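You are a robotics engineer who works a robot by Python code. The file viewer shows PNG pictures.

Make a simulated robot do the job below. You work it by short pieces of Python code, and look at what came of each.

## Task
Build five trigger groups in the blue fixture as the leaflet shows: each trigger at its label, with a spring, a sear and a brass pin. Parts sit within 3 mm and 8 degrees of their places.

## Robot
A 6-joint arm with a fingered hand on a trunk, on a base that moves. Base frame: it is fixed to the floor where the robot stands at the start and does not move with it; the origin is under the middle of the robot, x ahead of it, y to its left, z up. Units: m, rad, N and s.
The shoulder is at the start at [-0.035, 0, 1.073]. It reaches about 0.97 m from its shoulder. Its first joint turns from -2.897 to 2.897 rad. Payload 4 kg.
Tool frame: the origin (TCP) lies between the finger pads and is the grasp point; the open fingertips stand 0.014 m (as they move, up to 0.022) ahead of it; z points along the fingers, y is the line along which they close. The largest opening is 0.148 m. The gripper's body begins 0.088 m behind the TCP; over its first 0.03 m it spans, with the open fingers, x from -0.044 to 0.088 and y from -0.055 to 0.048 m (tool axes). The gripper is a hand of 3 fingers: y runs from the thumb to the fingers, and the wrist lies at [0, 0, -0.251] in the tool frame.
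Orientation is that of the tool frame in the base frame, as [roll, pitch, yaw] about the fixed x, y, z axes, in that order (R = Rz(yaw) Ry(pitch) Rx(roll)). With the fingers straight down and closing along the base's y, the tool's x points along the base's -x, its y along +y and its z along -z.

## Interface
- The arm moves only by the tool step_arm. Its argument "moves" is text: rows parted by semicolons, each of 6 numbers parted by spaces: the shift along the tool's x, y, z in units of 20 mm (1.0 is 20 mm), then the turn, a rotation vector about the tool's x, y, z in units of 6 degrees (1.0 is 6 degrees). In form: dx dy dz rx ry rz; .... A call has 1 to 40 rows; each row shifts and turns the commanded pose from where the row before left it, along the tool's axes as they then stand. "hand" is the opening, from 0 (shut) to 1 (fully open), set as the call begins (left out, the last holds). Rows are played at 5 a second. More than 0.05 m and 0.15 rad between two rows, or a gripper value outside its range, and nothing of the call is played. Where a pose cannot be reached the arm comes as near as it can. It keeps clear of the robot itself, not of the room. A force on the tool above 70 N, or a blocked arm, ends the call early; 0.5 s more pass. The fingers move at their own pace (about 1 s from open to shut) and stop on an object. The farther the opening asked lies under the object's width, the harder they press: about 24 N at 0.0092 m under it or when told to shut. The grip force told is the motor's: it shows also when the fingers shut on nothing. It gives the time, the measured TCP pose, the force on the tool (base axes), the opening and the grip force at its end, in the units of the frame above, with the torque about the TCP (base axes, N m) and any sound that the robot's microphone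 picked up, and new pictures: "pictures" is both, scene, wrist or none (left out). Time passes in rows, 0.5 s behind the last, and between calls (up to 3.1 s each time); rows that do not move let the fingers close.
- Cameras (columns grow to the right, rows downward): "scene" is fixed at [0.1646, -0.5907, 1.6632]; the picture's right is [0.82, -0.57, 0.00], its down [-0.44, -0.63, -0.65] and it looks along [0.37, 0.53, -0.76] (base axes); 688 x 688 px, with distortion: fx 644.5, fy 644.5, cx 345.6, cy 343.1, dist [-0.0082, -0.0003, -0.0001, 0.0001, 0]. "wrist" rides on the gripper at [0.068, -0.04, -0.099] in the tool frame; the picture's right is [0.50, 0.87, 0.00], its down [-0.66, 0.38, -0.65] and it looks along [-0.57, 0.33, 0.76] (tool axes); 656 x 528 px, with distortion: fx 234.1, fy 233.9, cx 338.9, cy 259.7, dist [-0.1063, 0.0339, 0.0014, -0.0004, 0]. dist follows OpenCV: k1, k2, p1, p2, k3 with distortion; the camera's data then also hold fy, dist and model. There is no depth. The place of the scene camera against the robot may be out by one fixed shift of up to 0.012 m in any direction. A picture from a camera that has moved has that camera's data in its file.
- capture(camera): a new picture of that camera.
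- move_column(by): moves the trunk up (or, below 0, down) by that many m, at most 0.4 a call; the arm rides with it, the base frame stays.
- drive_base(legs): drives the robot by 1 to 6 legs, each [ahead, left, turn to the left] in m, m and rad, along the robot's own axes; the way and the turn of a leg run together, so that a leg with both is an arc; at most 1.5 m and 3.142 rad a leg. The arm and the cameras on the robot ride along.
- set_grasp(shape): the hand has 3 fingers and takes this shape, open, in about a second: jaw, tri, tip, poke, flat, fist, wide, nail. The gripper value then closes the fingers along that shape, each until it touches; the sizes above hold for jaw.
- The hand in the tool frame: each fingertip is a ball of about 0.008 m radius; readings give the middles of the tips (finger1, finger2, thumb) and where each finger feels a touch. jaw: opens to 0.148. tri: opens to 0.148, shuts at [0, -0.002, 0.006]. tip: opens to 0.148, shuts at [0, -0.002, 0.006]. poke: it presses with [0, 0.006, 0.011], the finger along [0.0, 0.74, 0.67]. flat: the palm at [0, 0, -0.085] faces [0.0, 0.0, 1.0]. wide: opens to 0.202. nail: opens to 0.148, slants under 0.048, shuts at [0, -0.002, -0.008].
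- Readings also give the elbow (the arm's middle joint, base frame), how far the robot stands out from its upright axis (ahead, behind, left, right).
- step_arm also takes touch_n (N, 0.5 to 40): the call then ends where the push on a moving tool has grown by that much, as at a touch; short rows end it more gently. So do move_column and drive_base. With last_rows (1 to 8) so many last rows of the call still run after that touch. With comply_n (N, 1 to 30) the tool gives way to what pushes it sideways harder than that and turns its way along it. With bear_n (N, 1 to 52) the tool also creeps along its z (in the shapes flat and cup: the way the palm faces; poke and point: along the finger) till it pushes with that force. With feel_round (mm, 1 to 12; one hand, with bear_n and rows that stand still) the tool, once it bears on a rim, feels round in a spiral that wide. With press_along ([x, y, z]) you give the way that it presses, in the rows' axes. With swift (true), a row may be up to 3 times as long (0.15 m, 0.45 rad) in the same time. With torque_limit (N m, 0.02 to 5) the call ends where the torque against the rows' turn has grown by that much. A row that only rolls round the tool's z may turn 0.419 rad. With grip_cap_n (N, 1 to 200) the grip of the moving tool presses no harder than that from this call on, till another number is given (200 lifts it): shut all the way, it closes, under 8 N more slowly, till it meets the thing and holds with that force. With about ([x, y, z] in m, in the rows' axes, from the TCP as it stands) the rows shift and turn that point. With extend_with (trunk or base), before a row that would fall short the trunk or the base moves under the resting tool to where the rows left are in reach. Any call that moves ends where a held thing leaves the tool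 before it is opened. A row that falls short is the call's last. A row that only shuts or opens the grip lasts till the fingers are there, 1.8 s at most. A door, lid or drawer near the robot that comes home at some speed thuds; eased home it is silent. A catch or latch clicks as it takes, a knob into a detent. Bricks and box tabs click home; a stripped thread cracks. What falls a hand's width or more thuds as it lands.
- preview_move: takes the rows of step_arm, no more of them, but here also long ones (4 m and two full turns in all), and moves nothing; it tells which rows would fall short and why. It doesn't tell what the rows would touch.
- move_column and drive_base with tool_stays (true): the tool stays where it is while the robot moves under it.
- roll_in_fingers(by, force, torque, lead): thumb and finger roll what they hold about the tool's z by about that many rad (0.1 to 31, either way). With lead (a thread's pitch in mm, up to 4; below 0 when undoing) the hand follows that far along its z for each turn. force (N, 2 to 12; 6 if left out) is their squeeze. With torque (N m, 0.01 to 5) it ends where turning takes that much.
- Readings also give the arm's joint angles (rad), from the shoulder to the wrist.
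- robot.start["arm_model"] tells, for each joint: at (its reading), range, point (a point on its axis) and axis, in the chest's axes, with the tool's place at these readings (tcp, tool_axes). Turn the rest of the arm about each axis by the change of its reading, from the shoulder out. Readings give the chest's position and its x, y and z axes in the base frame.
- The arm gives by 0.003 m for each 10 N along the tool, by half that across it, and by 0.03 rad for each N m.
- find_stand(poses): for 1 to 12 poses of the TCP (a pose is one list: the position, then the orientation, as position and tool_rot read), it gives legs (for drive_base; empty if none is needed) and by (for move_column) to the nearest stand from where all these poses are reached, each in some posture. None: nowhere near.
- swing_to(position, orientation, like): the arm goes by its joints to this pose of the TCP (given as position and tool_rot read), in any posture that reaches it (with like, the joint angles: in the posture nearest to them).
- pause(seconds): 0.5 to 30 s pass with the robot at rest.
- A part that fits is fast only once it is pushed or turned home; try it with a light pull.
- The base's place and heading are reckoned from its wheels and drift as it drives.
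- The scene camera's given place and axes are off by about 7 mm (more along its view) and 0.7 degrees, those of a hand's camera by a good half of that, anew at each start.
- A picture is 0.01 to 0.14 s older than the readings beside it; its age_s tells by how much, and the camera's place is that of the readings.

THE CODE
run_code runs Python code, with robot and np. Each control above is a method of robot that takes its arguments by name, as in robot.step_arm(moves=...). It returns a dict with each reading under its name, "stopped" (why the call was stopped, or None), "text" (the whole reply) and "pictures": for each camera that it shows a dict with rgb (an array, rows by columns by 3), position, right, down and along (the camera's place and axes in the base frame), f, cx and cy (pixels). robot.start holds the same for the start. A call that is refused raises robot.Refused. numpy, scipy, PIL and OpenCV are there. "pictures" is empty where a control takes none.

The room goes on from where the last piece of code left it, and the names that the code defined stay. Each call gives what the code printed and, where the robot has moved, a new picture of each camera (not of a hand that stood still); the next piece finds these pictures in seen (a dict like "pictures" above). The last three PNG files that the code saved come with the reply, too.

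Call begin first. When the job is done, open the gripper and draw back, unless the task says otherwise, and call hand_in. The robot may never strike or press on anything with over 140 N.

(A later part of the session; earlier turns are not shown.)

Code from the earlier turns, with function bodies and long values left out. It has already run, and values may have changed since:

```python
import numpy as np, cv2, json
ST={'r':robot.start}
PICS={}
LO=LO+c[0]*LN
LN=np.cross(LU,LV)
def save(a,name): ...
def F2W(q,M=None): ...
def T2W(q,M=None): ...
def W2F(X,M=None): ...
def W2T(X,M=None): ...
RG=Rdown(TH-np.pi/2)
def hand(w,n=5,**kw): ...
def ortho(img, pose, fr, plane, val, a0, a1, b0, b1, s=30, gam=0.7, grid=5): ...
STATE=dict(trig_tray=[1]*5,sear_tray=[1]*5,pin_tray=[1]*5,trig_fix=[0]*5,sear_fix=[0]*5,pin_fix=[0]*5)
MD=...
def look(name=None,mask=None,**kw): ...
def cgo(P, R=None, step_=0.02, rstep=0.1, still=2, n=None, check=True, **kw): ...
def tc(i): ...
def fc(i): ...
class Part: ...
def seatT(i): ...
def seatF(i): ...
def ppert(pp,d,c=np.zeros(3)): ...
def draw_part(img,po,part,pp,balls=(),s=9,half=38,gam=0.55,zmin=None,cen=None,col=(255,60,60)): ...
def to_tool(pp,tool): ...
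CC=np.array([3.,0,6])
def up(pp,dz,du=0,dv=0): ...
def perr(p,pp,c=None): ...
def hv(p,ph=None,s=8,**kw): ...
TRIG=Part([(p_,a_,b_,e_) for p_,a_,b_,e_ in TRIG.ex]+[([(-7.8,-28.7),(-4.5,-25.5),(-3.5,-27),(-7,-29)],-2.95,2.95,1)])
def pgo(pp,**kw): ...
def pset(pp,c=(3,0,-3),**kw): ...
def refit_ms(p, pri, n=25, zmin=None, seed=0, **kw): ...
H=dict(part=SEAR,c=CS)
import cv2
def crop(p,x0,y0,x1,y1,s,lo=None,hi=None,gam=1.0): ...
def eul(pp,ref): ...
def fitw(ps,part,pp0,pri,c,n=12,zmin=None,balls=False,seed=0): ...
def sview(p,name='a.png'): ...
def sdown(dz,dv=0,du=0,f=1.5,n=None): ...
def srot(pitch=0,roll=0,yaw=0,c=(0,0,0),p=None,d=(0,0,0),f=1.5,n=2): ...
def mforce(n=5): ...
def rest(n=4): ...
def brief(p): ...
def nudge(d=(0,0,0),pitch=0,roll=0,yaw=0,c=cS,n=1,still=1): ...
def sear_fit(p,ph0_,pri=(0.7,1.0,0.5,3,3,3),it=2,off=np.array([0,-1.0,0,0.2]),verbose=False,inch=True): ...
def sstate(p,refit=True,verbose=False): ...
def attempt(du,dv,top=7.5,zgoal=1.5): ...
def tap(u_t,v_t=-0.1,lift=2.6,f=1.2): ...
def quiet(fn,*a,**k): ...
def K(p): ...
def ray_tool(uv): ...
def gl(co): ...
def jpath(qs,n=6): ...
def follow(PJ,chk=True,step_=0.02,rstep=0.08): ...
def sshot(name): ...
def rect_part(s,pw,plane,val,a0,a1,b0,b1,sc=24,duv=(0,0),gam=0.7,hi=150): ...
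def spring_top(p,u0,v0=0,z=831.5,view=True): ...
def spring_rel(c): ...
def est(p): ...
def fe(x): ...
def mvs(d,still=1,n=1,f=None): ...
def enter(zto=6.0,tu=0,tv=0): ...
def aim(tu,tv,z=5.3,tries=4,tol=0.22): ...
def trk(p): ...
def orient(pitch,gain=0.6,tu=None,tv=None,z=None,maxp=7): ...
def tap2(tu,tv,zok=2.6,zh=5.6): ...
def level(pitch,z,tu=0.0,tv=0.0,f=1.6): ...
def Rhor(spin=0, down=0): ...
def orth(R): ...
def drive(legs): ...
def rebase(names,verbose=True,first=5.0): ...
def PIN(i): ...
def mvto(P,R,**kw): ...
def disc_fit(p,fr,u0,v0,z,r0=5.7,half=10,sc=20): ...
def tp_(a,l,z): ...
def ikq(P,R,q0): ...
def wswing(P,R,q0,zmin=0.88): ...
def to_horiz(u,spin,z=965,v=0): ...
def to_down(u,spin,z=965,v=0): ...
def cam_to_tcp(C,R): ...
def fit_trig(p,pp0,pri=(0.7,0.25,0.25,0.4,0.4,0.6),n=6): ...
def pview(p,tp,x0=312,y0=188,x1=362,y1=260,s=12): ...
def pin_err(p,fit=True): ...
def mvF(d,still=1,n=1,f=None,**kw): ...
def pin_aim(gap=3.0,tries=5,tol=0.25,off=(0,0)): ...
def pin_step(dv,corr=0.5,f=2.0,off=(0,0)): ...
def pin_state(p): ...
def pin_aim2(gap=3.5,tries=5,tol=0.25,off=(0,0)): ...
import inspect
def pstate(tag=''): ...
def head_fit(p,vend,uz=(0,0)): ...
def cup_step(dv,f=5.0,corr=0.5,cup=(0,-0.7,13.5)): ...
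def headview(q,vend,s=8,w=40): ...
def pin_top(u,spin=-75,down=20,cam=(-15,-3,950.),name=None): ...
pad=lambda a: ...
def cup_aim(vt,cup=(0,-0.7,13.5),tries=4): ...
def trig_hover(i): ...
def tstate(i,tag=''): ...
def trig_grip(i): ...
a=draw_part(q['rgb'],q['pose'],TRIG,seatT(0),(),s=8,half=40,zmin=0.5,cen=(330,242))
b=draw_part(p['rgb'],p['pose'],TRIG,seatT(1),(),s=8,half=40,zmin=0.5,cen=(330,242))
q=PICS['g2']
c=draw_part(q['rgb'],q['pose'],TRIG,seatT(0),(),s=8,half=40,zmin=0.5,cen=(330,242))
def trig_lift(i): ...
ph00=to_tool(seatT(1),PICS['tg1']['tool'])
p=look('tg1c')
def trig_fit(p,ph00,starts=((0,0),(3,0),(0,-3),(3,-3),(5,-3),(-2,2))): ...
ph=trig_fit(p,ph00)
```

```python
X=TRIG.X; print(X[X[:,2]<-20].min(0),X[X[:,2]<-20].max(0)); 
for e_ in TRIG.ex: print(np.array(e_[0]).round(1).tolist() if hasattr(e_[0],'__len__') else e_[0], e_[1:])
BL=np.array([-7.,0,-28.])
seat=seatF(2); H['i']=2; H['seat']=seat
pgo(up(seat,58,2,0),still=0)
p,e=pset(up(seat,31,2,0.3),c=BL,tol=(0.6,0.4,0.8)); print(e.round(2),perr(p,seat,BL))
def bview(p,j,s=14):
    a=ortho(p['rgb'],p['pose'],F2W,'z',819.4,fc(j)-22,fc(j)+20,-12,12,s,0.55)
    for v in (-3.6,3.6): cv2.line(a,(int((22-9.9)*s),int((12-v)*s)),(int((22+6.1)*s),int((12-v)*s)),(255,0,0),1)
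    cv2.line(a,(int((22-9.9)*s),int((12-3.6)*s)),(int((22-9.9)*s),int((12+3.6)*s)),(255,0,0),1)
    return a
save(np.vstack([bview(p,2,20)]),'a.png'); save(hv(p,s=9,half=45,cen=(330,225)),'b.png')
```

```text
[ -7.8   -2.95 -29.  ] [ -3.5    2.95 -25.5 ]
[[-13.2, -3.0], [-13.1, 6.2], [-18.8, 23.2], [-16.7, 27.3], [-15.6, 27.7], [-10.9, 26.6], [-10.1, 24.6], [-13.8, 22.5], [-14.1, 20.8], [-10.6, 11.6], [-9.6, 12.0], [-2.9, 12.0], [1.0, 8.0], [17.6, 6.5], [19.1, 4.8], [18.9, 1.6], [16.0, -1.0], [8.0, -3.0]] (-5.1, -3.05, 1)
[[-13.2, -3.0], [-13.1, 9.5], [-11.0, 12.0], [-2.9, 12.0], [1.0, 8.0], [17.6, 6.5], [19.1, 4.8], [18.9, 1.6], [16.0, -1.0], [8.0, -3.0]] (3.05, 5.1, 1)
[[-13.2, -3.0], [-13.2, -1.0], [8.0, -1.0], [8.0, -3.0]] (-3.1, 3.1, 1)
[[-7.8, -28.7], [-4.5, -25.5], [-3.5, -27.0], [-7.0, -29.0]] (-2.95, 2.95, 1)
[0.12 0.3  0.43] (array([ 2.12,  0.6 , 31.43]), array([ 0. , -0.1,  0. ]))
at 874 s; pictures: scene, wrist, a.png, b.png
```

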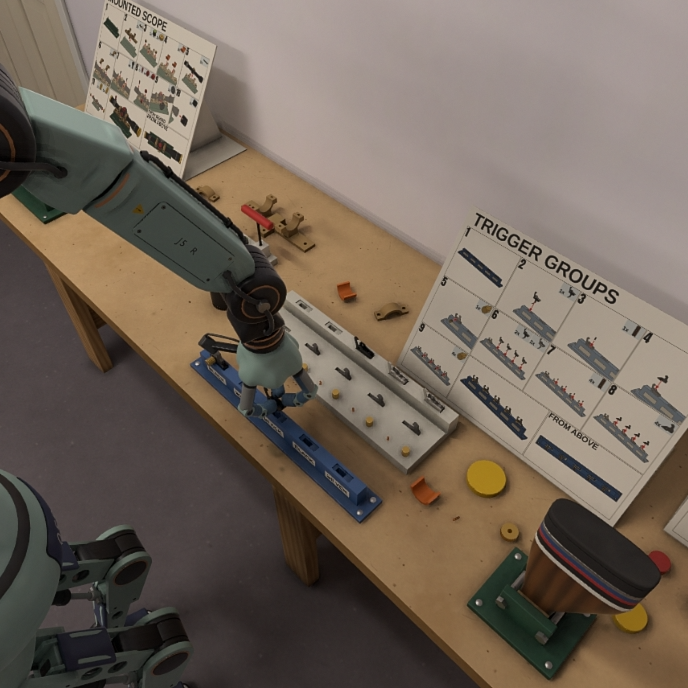

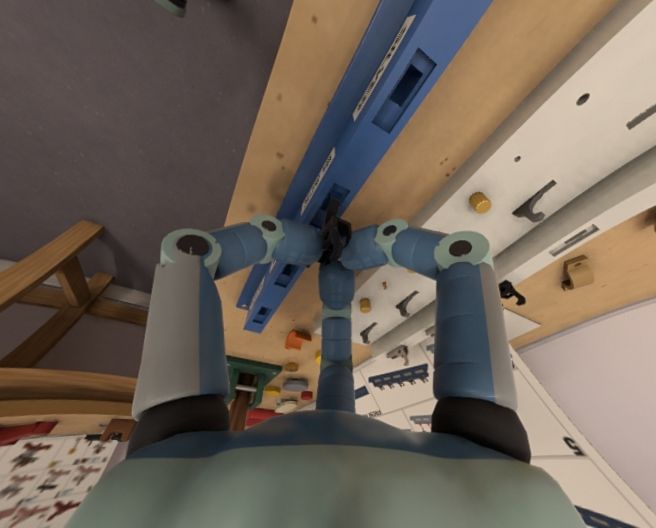

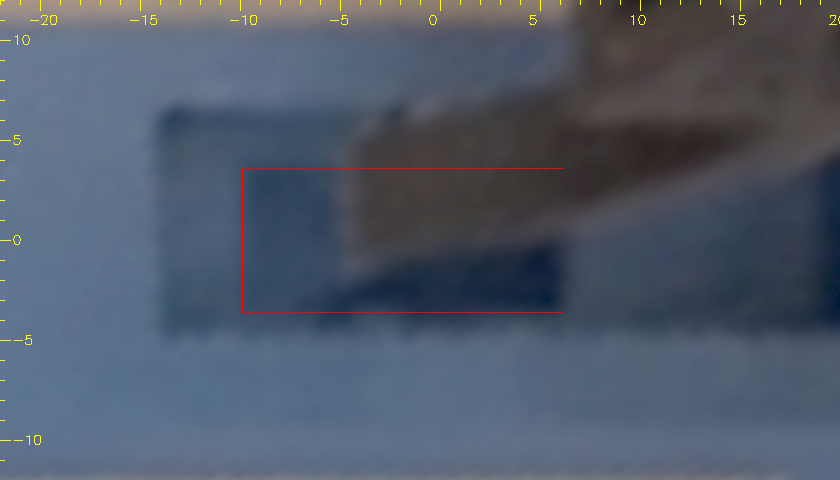

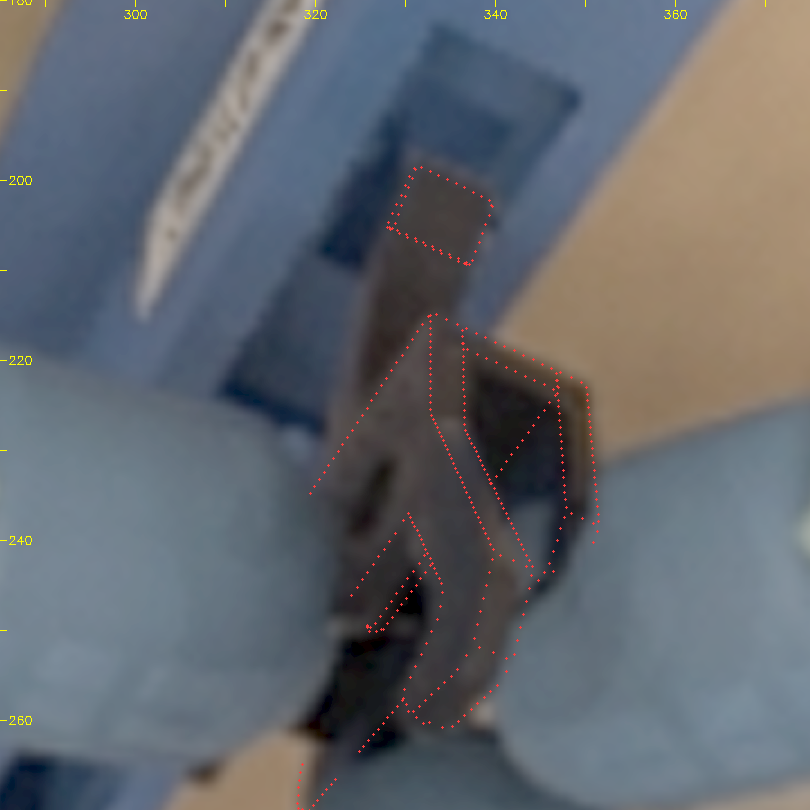

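```python
def tdown(dz,tu,tv,f=1.2,c=None,gain=0.6,n=None):
    c=BL if c is None else c
    p=ST['p'] if ST['p']['r'] is ST['r'] else look()
    e,a=perr(p,seat,c); g=np.array([tu-e[0],tv-e[1],0.]); g=np.clip(g,-1,1)*gain*(np.abs(g)>0.15); g[2]=dz
    ok=mvF(g,n=n or max(2,int(abs(dz)/1.0)),still=1,f=f)
    fo=rest(2)-F0; p=look(); e,a=perr(p,seat,c)
    print('free' if ok else 'HIT ',e,a,'F',fo.round(2),'w',ST['r']['width'])
    return ok,e,fo,p
F0=rest(6); print(F0)
for k in range(5):
    ok,e,fo,p=tdown(-1.6,2,0.4)
    if not ok or fo[2]>0.6 or e[2]<24: break
save(bview(p,2,20),'a.png')
```

```text
[-0.08  0.06 -0.17]
free [ 2.43  0.96 29.64] [ 0.1 -0.1  0. ] F [ 0.39 -0.24  0.43] w 0.0136
free [ 1.72  0.25 27.53] [ 0.  -0.1  0. ] F [ 0.44 -0.01 -0.05] w 0.013
HIT  [ 2.14  0.56 27.28] [ 0.  -0.1  0. ] F [ 0.05 -0.18  0.66] w 0.0129
at 881 s; pictures: scene, wrist, a.png
```

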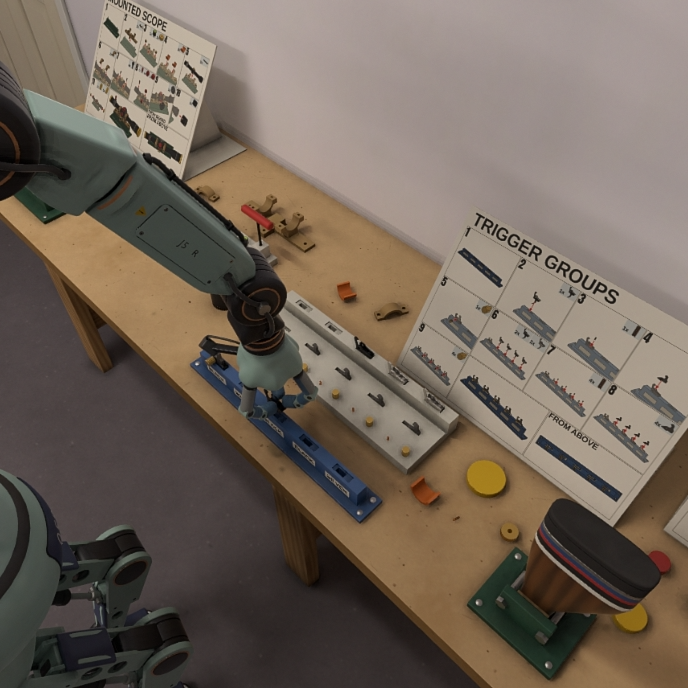

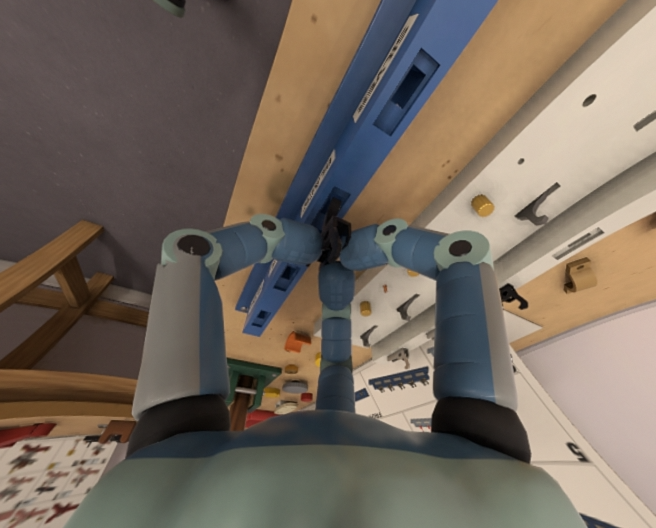

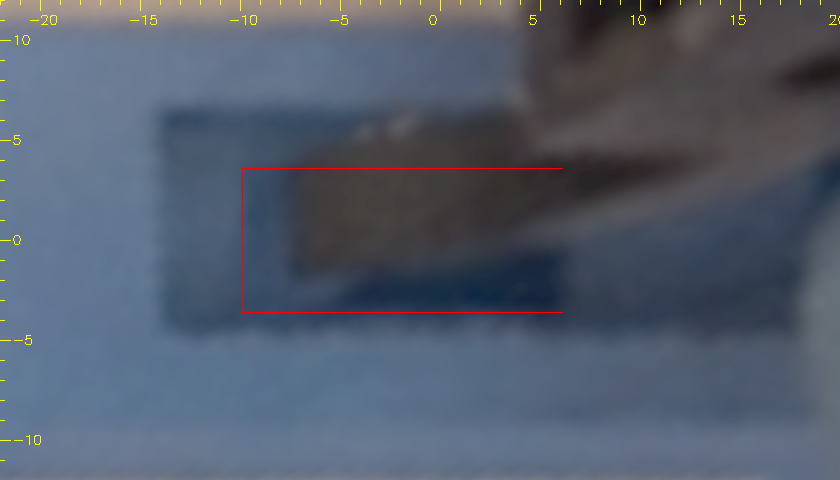

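```python
mvF((0,-0.6,0.3),still=2); p=look(); print(perr(p,seat,BL))
for k in range(4):
    ok,e,fo,p=tdown(-1.3,2,-0.1,f=1.6)
    if not ok or fo[2]>0.8 or e[2]<24: break
save(bview(p,2,20),'a.png')
```

```text
(array([ 2.15,  0.57, 27.27]), array([ 0. , -0.1,  0. ]))
free [ 1.45 -0.04 25.98] [ 0.1 -0.2  0. ] F [-0.04 -0.14  0.11] w 0.0129
free [ 2.16 -0.71 25.83] [ 0.1 -0.2 -0. ] F [ 0.4  -0.05  0.35] w 0.0129
free [ 2.17 -0.68 23.82] [ 0.1 -0.1  0. ] F [ 0.28 -0.3  -0.23] w 0.0129
at 886 s; pictures: scene, wrist, a.png
```

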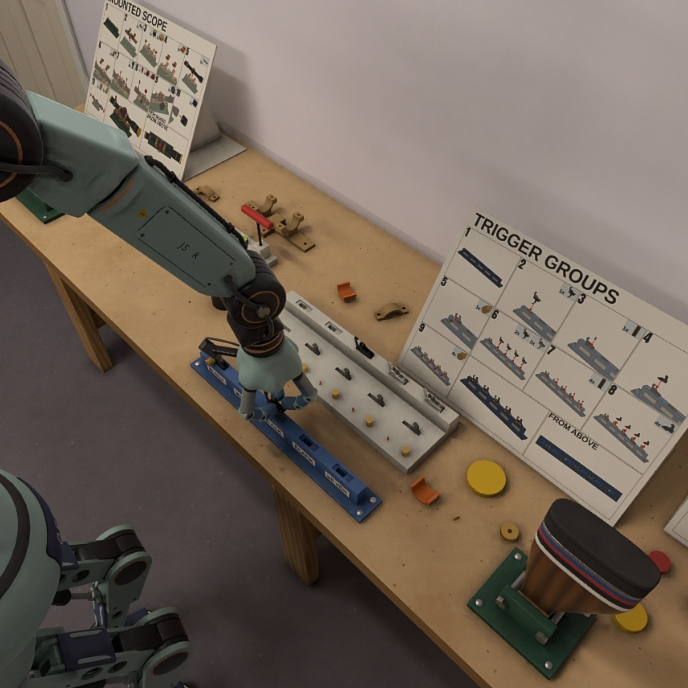

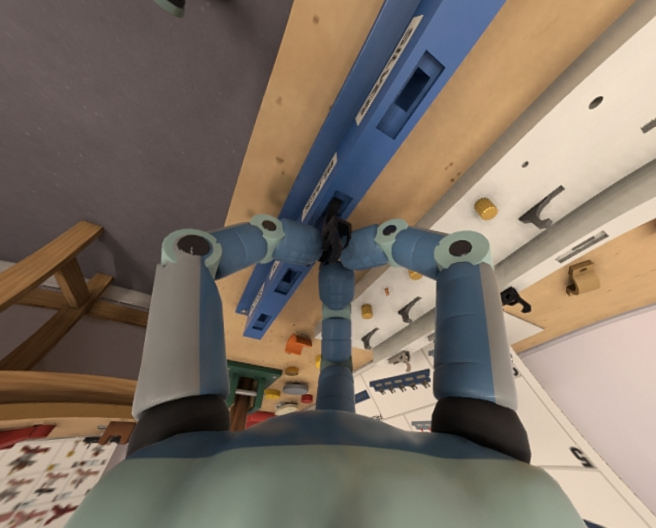

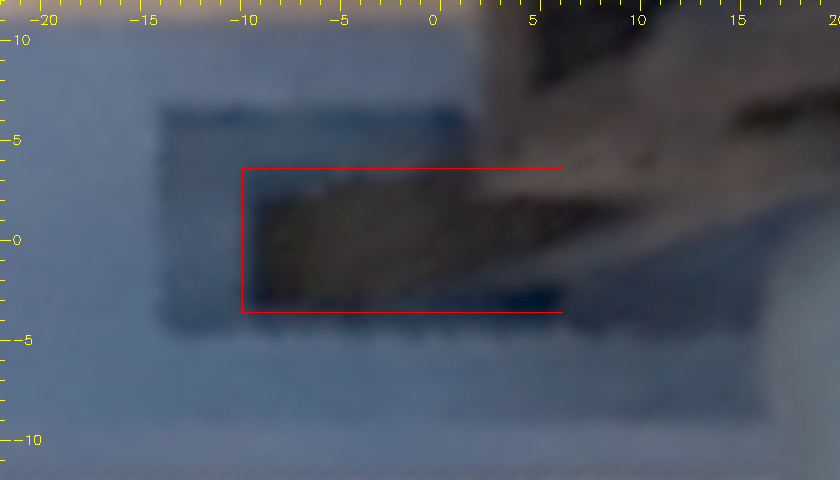

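```python
BD=np.array([3.,0,-3])
def trig_sink(tv=0.0,zend=4.6):
    e=perr(look(),seat,BD)[0]
    for k in range(12):
        tu=np.interp(e[2]-3,[4,12,24],[0.3,1.0,2.0])
        ok,e,fo,p=tdown(-min(3.2,e[2]-zend+0.3),tu,tv,f=2.0,c=BD,n=2)
        if not ok or np.abs(fo).max()>1.3 or e[2]<zend+0.4: break
    return p
p=trig_sink(-0.1)
save(hv(p,s=9,half=45,cen=(330,235)),'b.png')
```

```text
free [ 1.4  -0.01 20.36] [ 0.1 -0.1  0. ] F [ 0.32 -0.09  0.03] w 0.0129
free [ 2.35 -0.3  17.09] [ 0.  -0.1  0. ] F [-0.17  0.06 -0.37] w 0.0129
free [ 1.3   0.66 14.3 ] [ 0.1 -0.2  0. ] F [-0.14 -0.38  0.01] w 0.0129
free [ 0.72  0.2  11.27] [ 0.1 -0.1  0. ] F [ 0.47 -0.06 -0.17] w 0.0129
free [ 1.15 -0.1   8.05] [ 0.1 -0.1  0. ] F [0.06 0.02 0.16] w 0.0129
free [ 1.2  -0.24  5.08] [ 0.  -0.1  0. ] F [-0.34  0.31 -0.54] w 0.0129
free [ 0.4  -0.15  3.55] [ 0.1 -0.2 -0. ] F [ 0.15 -0.17 -0.3 ] w 0.013
at 897 s; pictures: scene, wrist, b.png
```

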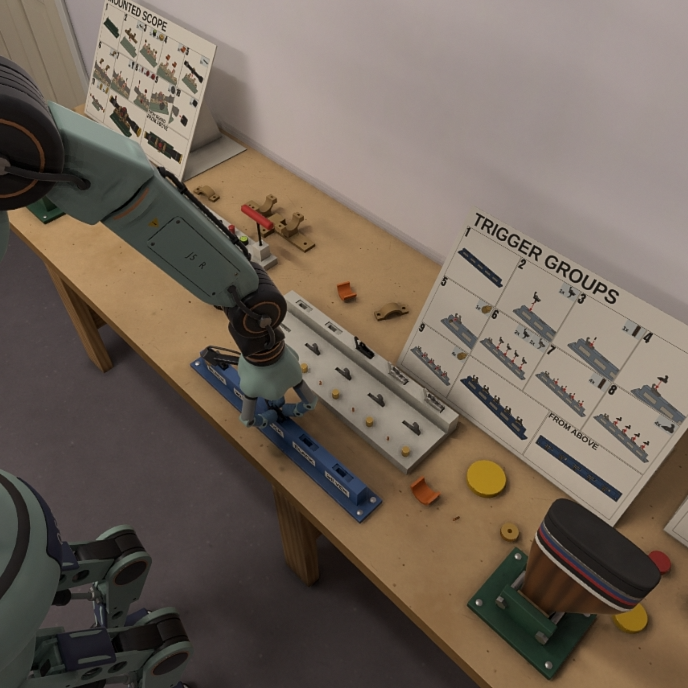

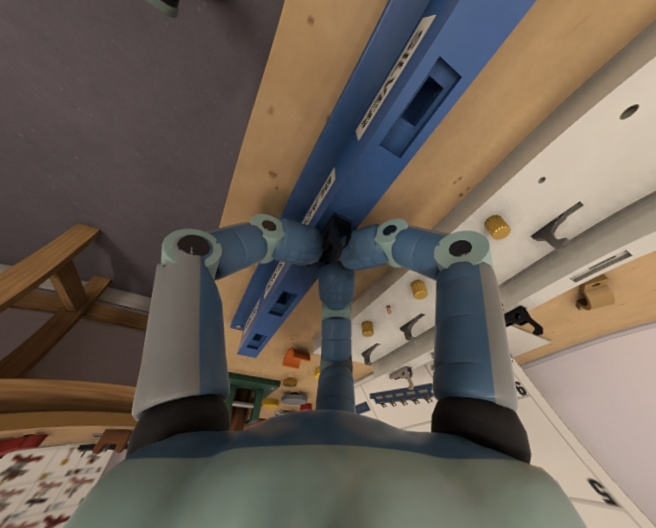

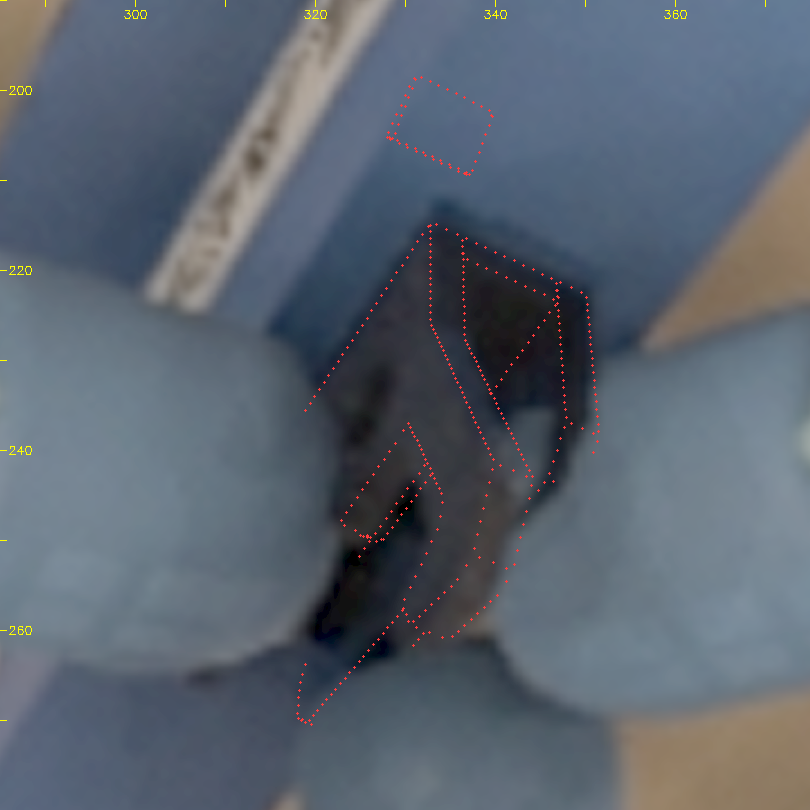

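```python
def trig_bottom(tu=0.0,tv=0.0):
    for k in range(7):
        ok,e,fo,p=tdown(-1.3,tu,tv,f=2.0,c=BD,n=2)
        if not ok or fo[2]>1.0 or e[2]<-1.2: break
    return p,e
p,e=trig_bottom()
save(hv(p,s=9,half=45,cen=(330,235)),'b.png')
```

```text
free [ 0.45 -0.18  1.9 ] [ 0.1 -0.1  0. ] F [-0.08  0.01 -0.03] w 0.013
free [0.11 0.25 0.82] [ 0.1 -0.2 -0. ] F [ 0.53  0.37 -0.16] w 0.013
HIT  [-0.08 -0.    0.47] [ 0.1 -0.2 -0. ] F [-0.06 -0.13  0.29] w 0.0131
at 902 s; pictures: scene, wrist, b.png
```

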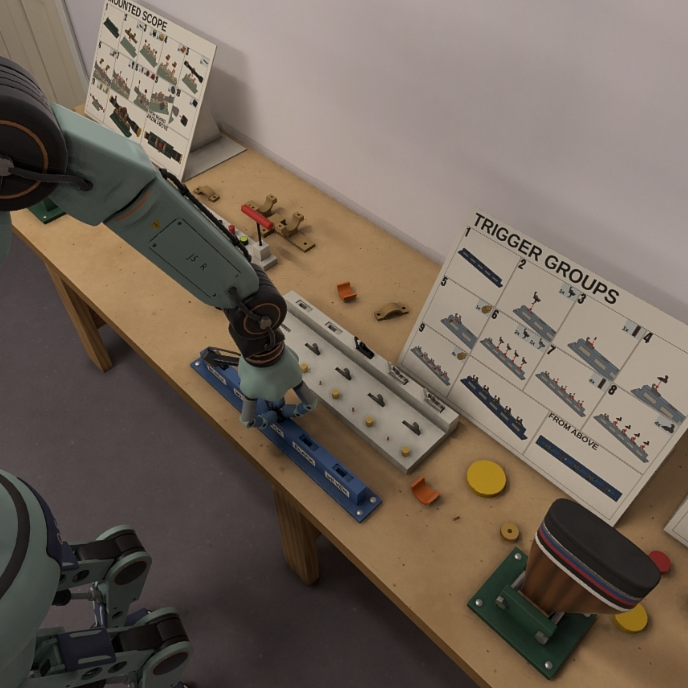

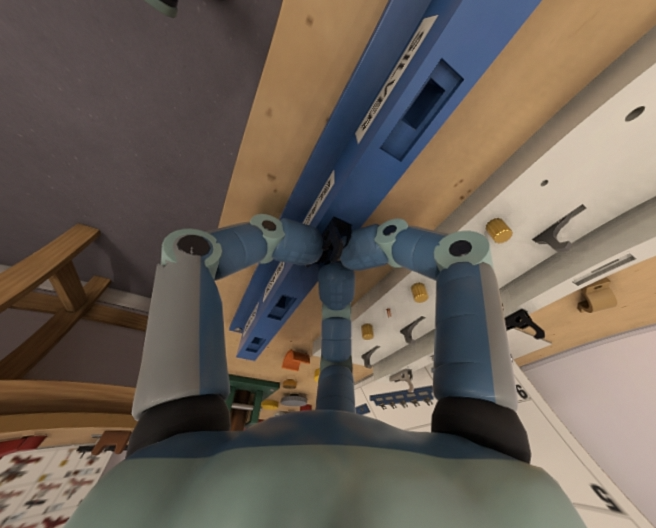

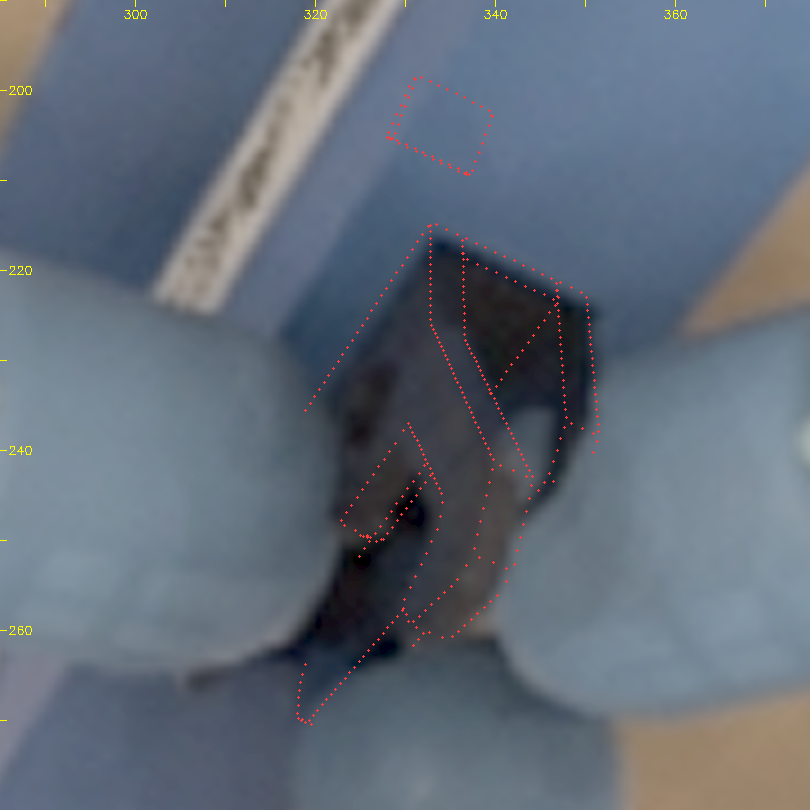

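```python
def trig_release(j,part=None):
    part=part or TRIG
    mvF((0,0,0.3),still=1)
    hand(0.13,3); hand(0.22,3); STATE['trig_fix'][j]=1
    mvF((0,0,12),n=3,still=0); 
    cgo(F2W((fc(j)+4,7,858)),RG,still=2); p=look('tf%d'%j)
    tp,inf=fitw([p],part,seatF(j),(0.8,0.4,0.6,1,1,0.8),CC,n=8,zmin=0.5)
    print('trigger',j,(W2F(tp[1])-[fc(j)-1.1,0,MD['bz']]).round(2),eul(tp,seatF(j)).round(1),inf['inl'])
    TRG[j]=tp
    return p,tp
TRG={}
p,tp=trig_release(2)
save(draw_part(p['rgb'],p['pose'],TRIG,tp,(),s=10,half=40,zmin=0.5,gam=0.45),'a.png')
```

```text
trigger 2 [ 0.45  0.06 -0.03] [0.8 0.  0.1] 0.65
at 906 s; pictures: scene, wrist, a.png
```

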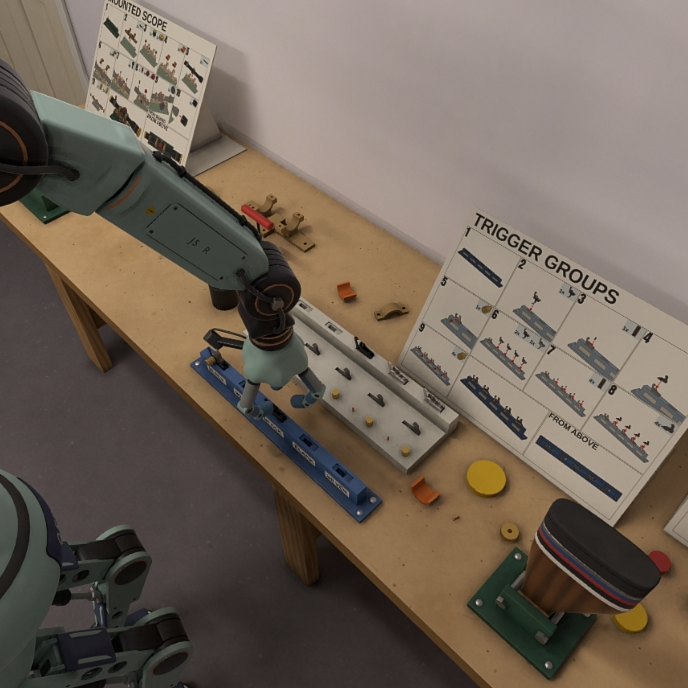

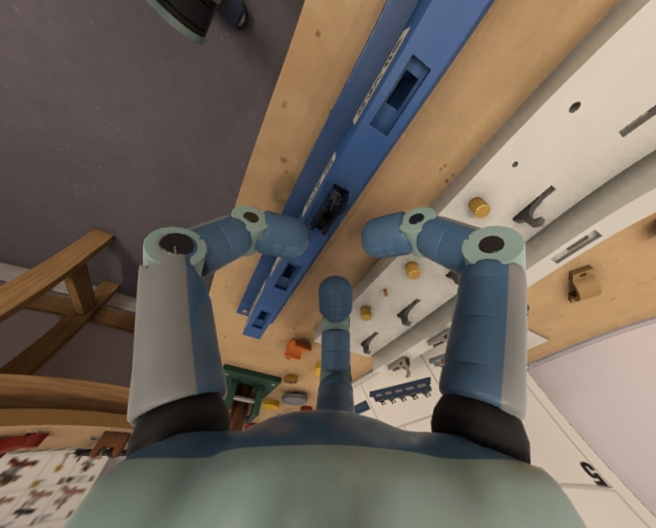

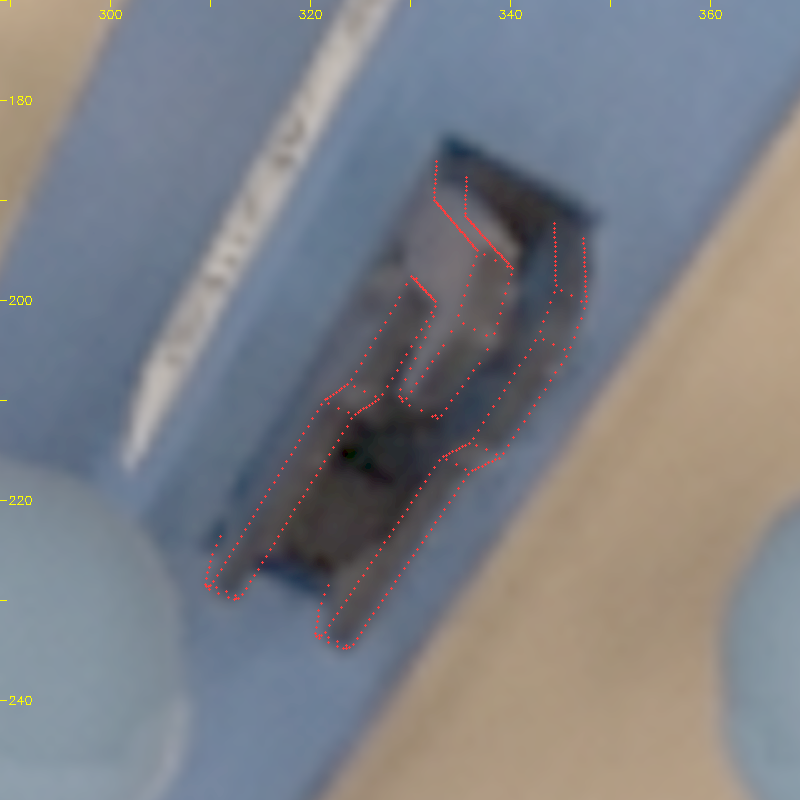

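```python
print('LN',LN.round(3),'LO T',W2T(LO).round(1))
for z in (779,800,820,840,865,900,950,1000):
    out=[]
    for u in (45,76,152):
        vs=np.arange(100,320.); d=(T2W(np.c_[np.full_like(vs,u),vs,np.full_like(vs,z)])-LO)@LN
        out.append(vs[np.argmin(np.abs(d))])
    print(z,out)
cgo(F2W((fc(2)+4,7,885)),RG,still=0)
p,tp=trig_hover(2)
p=trig_grip(2); PICS['tg2']=p
save(np.hstack([crop(PICS['tg1'],270,160,400,320,5,gam=0.7),crop(p,270,160,400,320,5,gam=0.7)]),'a.png')
```

```text
LN [-0.851 -0.153  0.503] LO T [ 41.7 144.3 781.2]
779 [np.float64(143.0), np.float64(143.0), np.float64(143.0)]
800 [np.float64(155.0), np.float64(155.0), np.float64(155.0)]
820 [np.float64(167.0), np.float64(167.0), np.float64(167.0)]
840 [np.float64(178.0), np.float64(179.0), np.float64(179.0)]
865 [np.float64(193.0), np.float64(193.0), np.float64(193.0)]
900 [np.float64(213.0), np.float64(213.0), np.float64(213.0)]
950 [np.float64(242.0), np.float64(242.0), np.float64(243.0)]
1000 [np.float64(272.0), np.float64(272.0), np.float64(272.0)]
hover [-0.35 -0.3   0.73] trigger [ 0.1   0.11 -0.32] [-0.4  0.2  0.1] {'d': array([-0.03,  0.26,  0.02, -0.07,  0.04, -0.16]), 'sd': array([0.19, 0.1 , 0.19, 0.28, 0.28, 0.36]), 'sc': 207.4, 'n': 439, 'inl': 0.6}
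down TCP T [  2.17 113.13 817.44] F [ 0.   -0.11  0.22] w 0.0334 tips [[0.0211, 0.0129, -0.008], [-0.021, 0.0122, -0.0075], [-0.0007, -0.0247, -0.0078]]
shut TCP T [  2.11 113.27 817.98] F [0.36 0.87 1.89] w 0.0144 tips [[0.0091, 0.0071, -0.0097], [-0.0106, 0.0063, -0.0096], [-0.0005, -0.0162, -0.0085]]
ease TCP T [  3.62 113.72 818.22] F [-0.73  0.05  2.51] w 0.0141 tips [[0.0104, 0.007, -0.0098], [-0.0106, 0.0063, -0.0096], [0.0, -0.0158, -0.0076]]
at 921 s; pictures: scene, wrist, a.png
```

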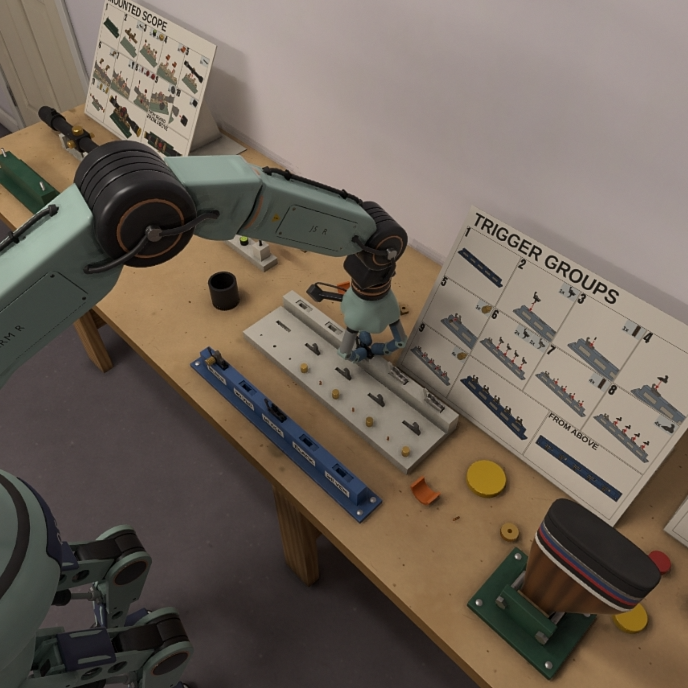

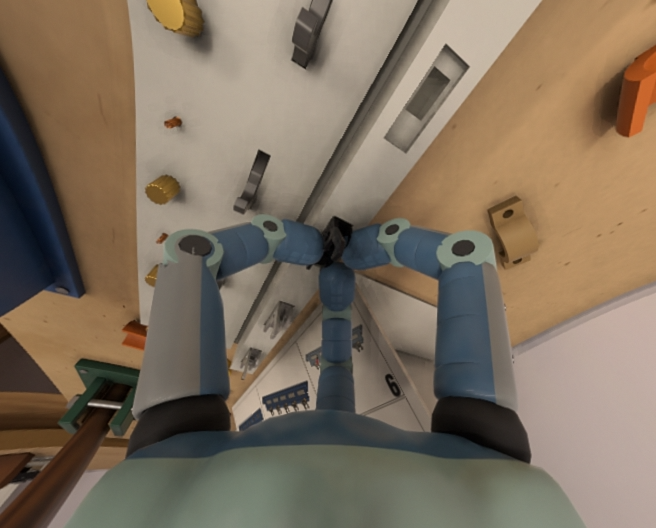

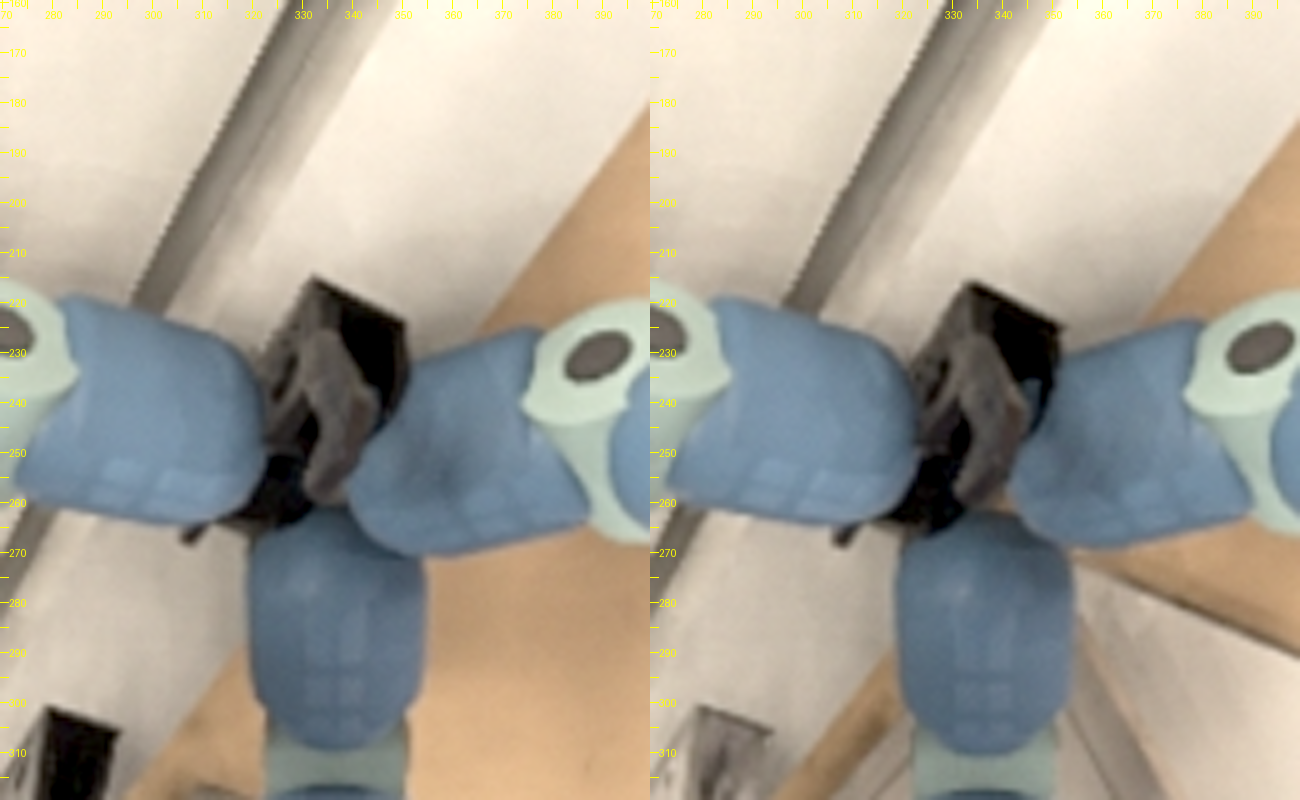

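```python
hand(0.0,3,grip_cap_n=6); print(ST['r'].get('touch'))
p=trig_lift(2); STATE['trig_tray'][2]=0
ph00=to_tool(seatT(2),PICS['tg2']['tool'])
cgo(T2W((tc(2)+25,74,885)),RG,still=2); p=look('tg2c')
ph=trig_fit(p,ph00)
save(np.hstack([crop(p,290,190,370,270,9,gam=0.6),hv(p,ph,s=9,half=40,cen=(330,230))]),'a.png')
```

```text
[[0.0082, -0.0004, -0.0068], [-0.0082, 0.0001, -0.004], [0.0, -0.0099, -0.0081]]
True 3 [ 0.11 -1.12 -0.45] 0.0125 | True 4 [ 0.35 -0.11 -0.02] 0.0138 | True 6 [ 0.11  0.2  -0.25] 0.0137 | True 8 [ 0.2   0.06 -0.32] 0.0137 | True 8 [ 0.25  0.32 -0.13] 0.0133 | True 10 [-0.03 -0.1  -0.55] 0.0132 | 
lifted TCP T [  3.38 113.72 857.03] F [ 0.03  0.17 -0.18] w 0.0132 tips [[0.0096, 0.0067, -0.0098], [-0.0078, 0.0069, -0.0094], [0.0001, -0.0157, -0.009]]
0 0 153.0 0.46 [-0.79  0.62 -0.51] [ 0.9 -0.7  0.4]
3 0 135.2 0.41 [-1.19  0.18 -0.77] [-0.8  1.8  0. ]
0 -3 175.4 0.55 [-0.66  0.61  0.23] [-0.4  1.3 -3.9]
3 -3 181.7 0.55 [-0.62  0.55 -0.01] [-0.7  1.9 -3.9]
5 -3 136.5 0.45 [-0.26  0.51  0.13] [-0.5  3.1 -4. ]
-2 2 131.7 0.43 [-0.08  0.22 -2.26] [-1.7 -0.3  2.6]
at 935 s; pictures: scene, wrist, a.png
```

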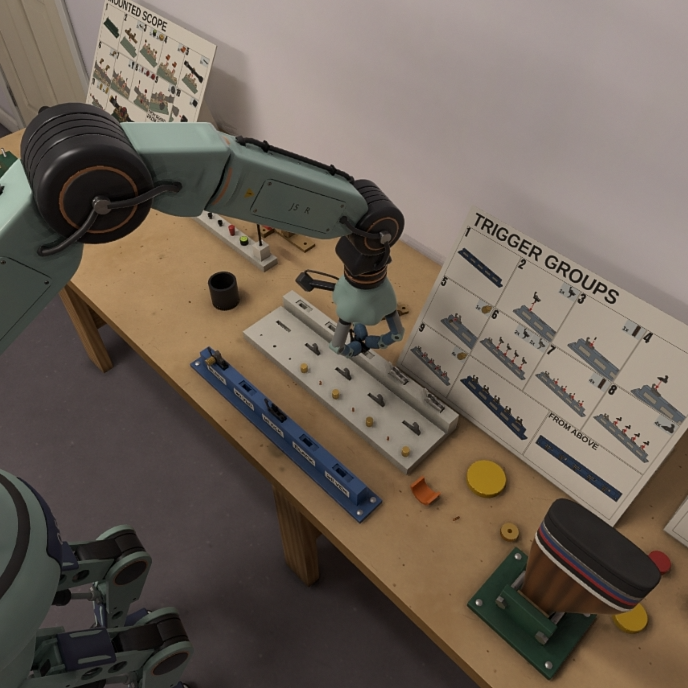

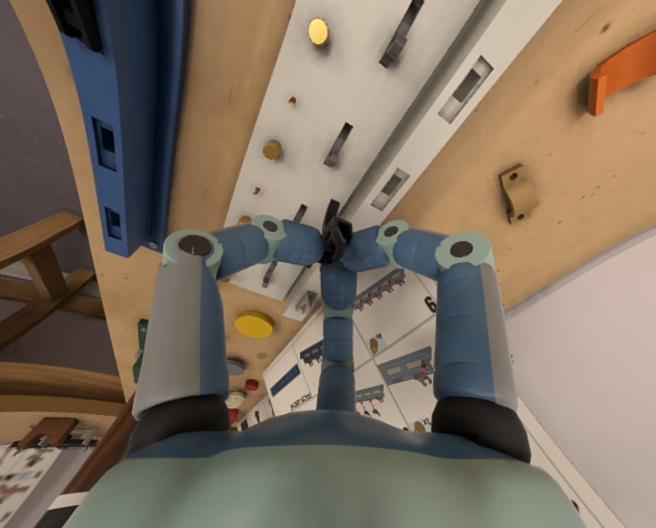

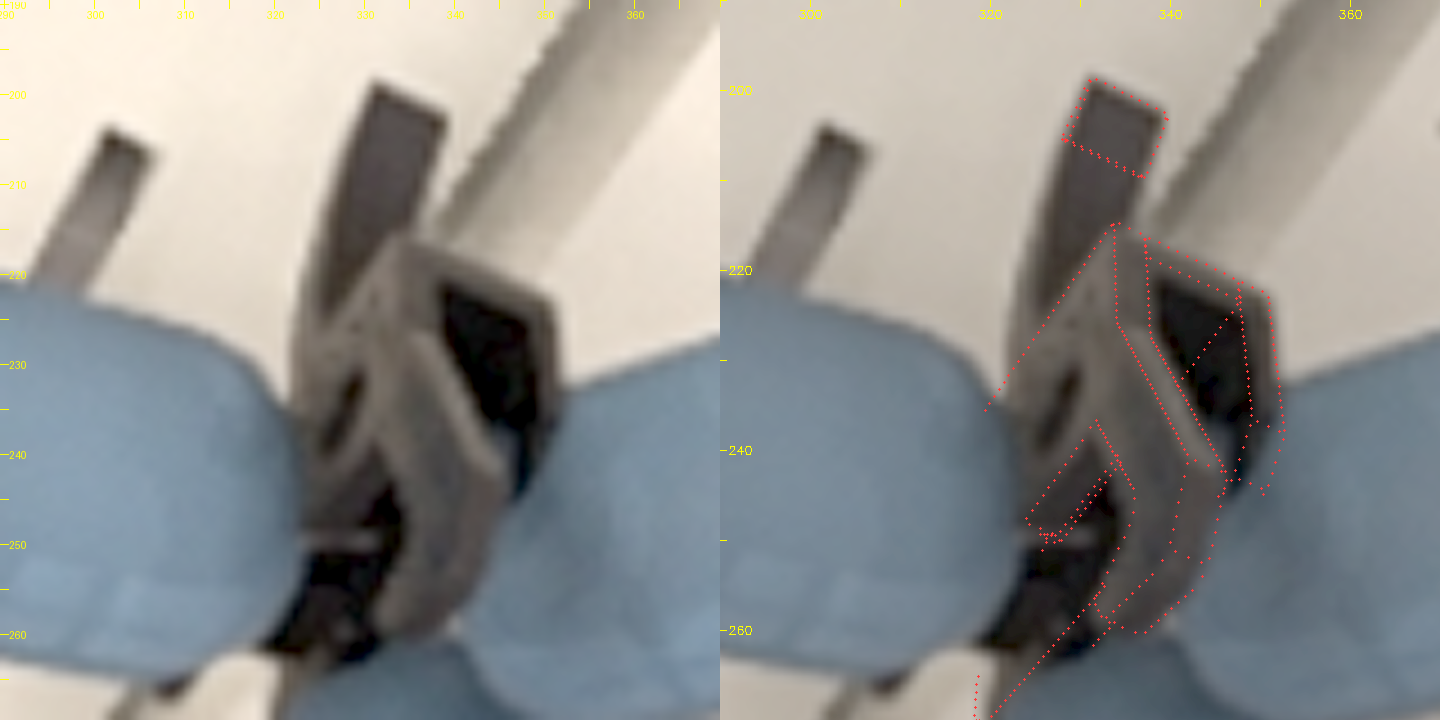

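```python
def trig_enter(j,tv=-0.2):
    global seat,F0
    seat=seatF(j); H['i']=j; H['seat']=seat
    pgo(up(seat,62,2,0),still=0)
    p,e=pset(up(seat,30,2,tv),c=BL,tol=(0.6,0.4,0.8)); print(perr(p,seat,BL))
    F0=rest(6)
    for k in range(6):
        ok,e,fo,p=tdown(-1.5,2,tv,f=1.6)
        if not ok or fo[2]>0.9 or e[2]<24.3: break
    return p,e
p,e=trig_enter(3)
save(bview(p,3,20),'a.png')
if e[2]<24.3:
    p=trig_sink(-0.1); save(hv(p,s=9,half=45,cen=(330,235)),'b.png')
```

```text
(array([ 1.72, -0.12, 29.91]), array([-0.1, -0.1, -0.1]))
free [ 1.6  -0.22 28.49] [-0.1 -0.1 -0.1] F [-0.02  0.04 -0.15] w 0.0132
free [ 1.64 -0.29 27.7 ] [-0.1 -0.1 -0.1] F [0.03 0.   0.62] w 0.0132
HIT  [ 1.8  -0.33 26.25] [-0.1 -0.  -0.1] F [-0.41  0.05  0.49] w 0.0135
at 946 s; pictures: scene, wrist, a.png
```

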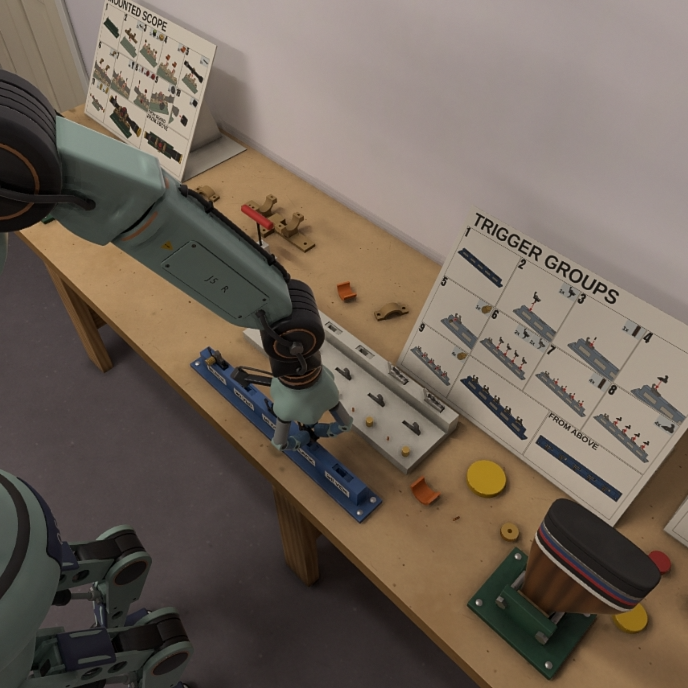

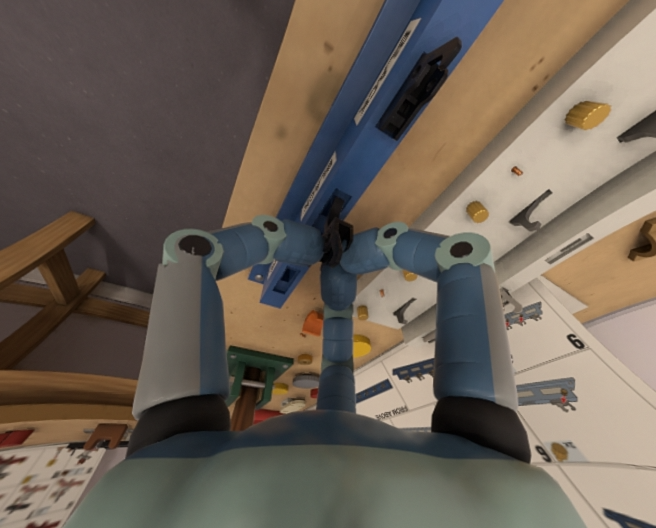

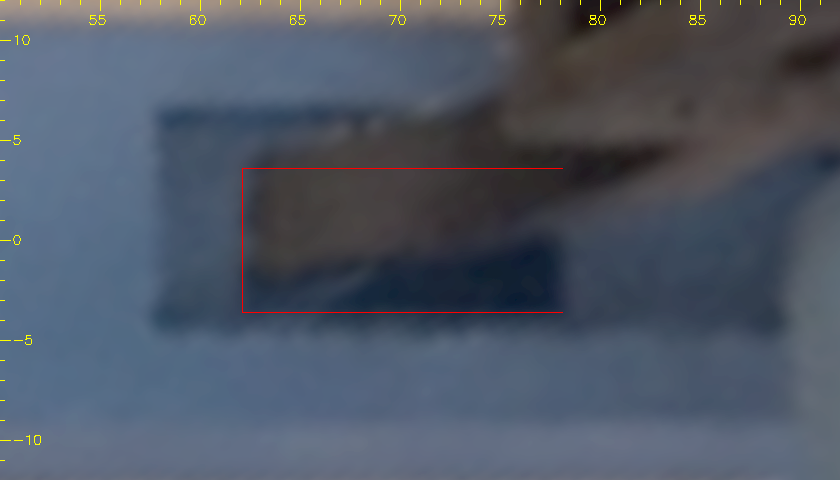

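```python
mvF((0,0,1.5),still=2); p=look(); print(perr(p,seat,BL))
ph,inf=refit_ms(p,(0.6,0.6,0.6,2,2,1),n=8); print(inf)
save(np.hstack([hv(p,s=9,half=42,cen=(330,228),gam=0.45),hv(p,ph,s=9,half=42,cen=(330,228),gam=0.45)]),'b.png')
```

```text
(array([ 1.8 , -0.25, 26.98]), array([-0.1, -0.1, -0.2]))
{'d': array([ 0.36,  0.12,  0.27,  1.83,  3.9 , -0.26]), 'sd': array([0.32, 0.25, 0.45, 0.49, 0.62, 0.63]), 'sc': np.float64(122.9431439361363), 'n': 411, 'inl': 0.48}
at 947 s; pictures: scene, wrist, b.png
```

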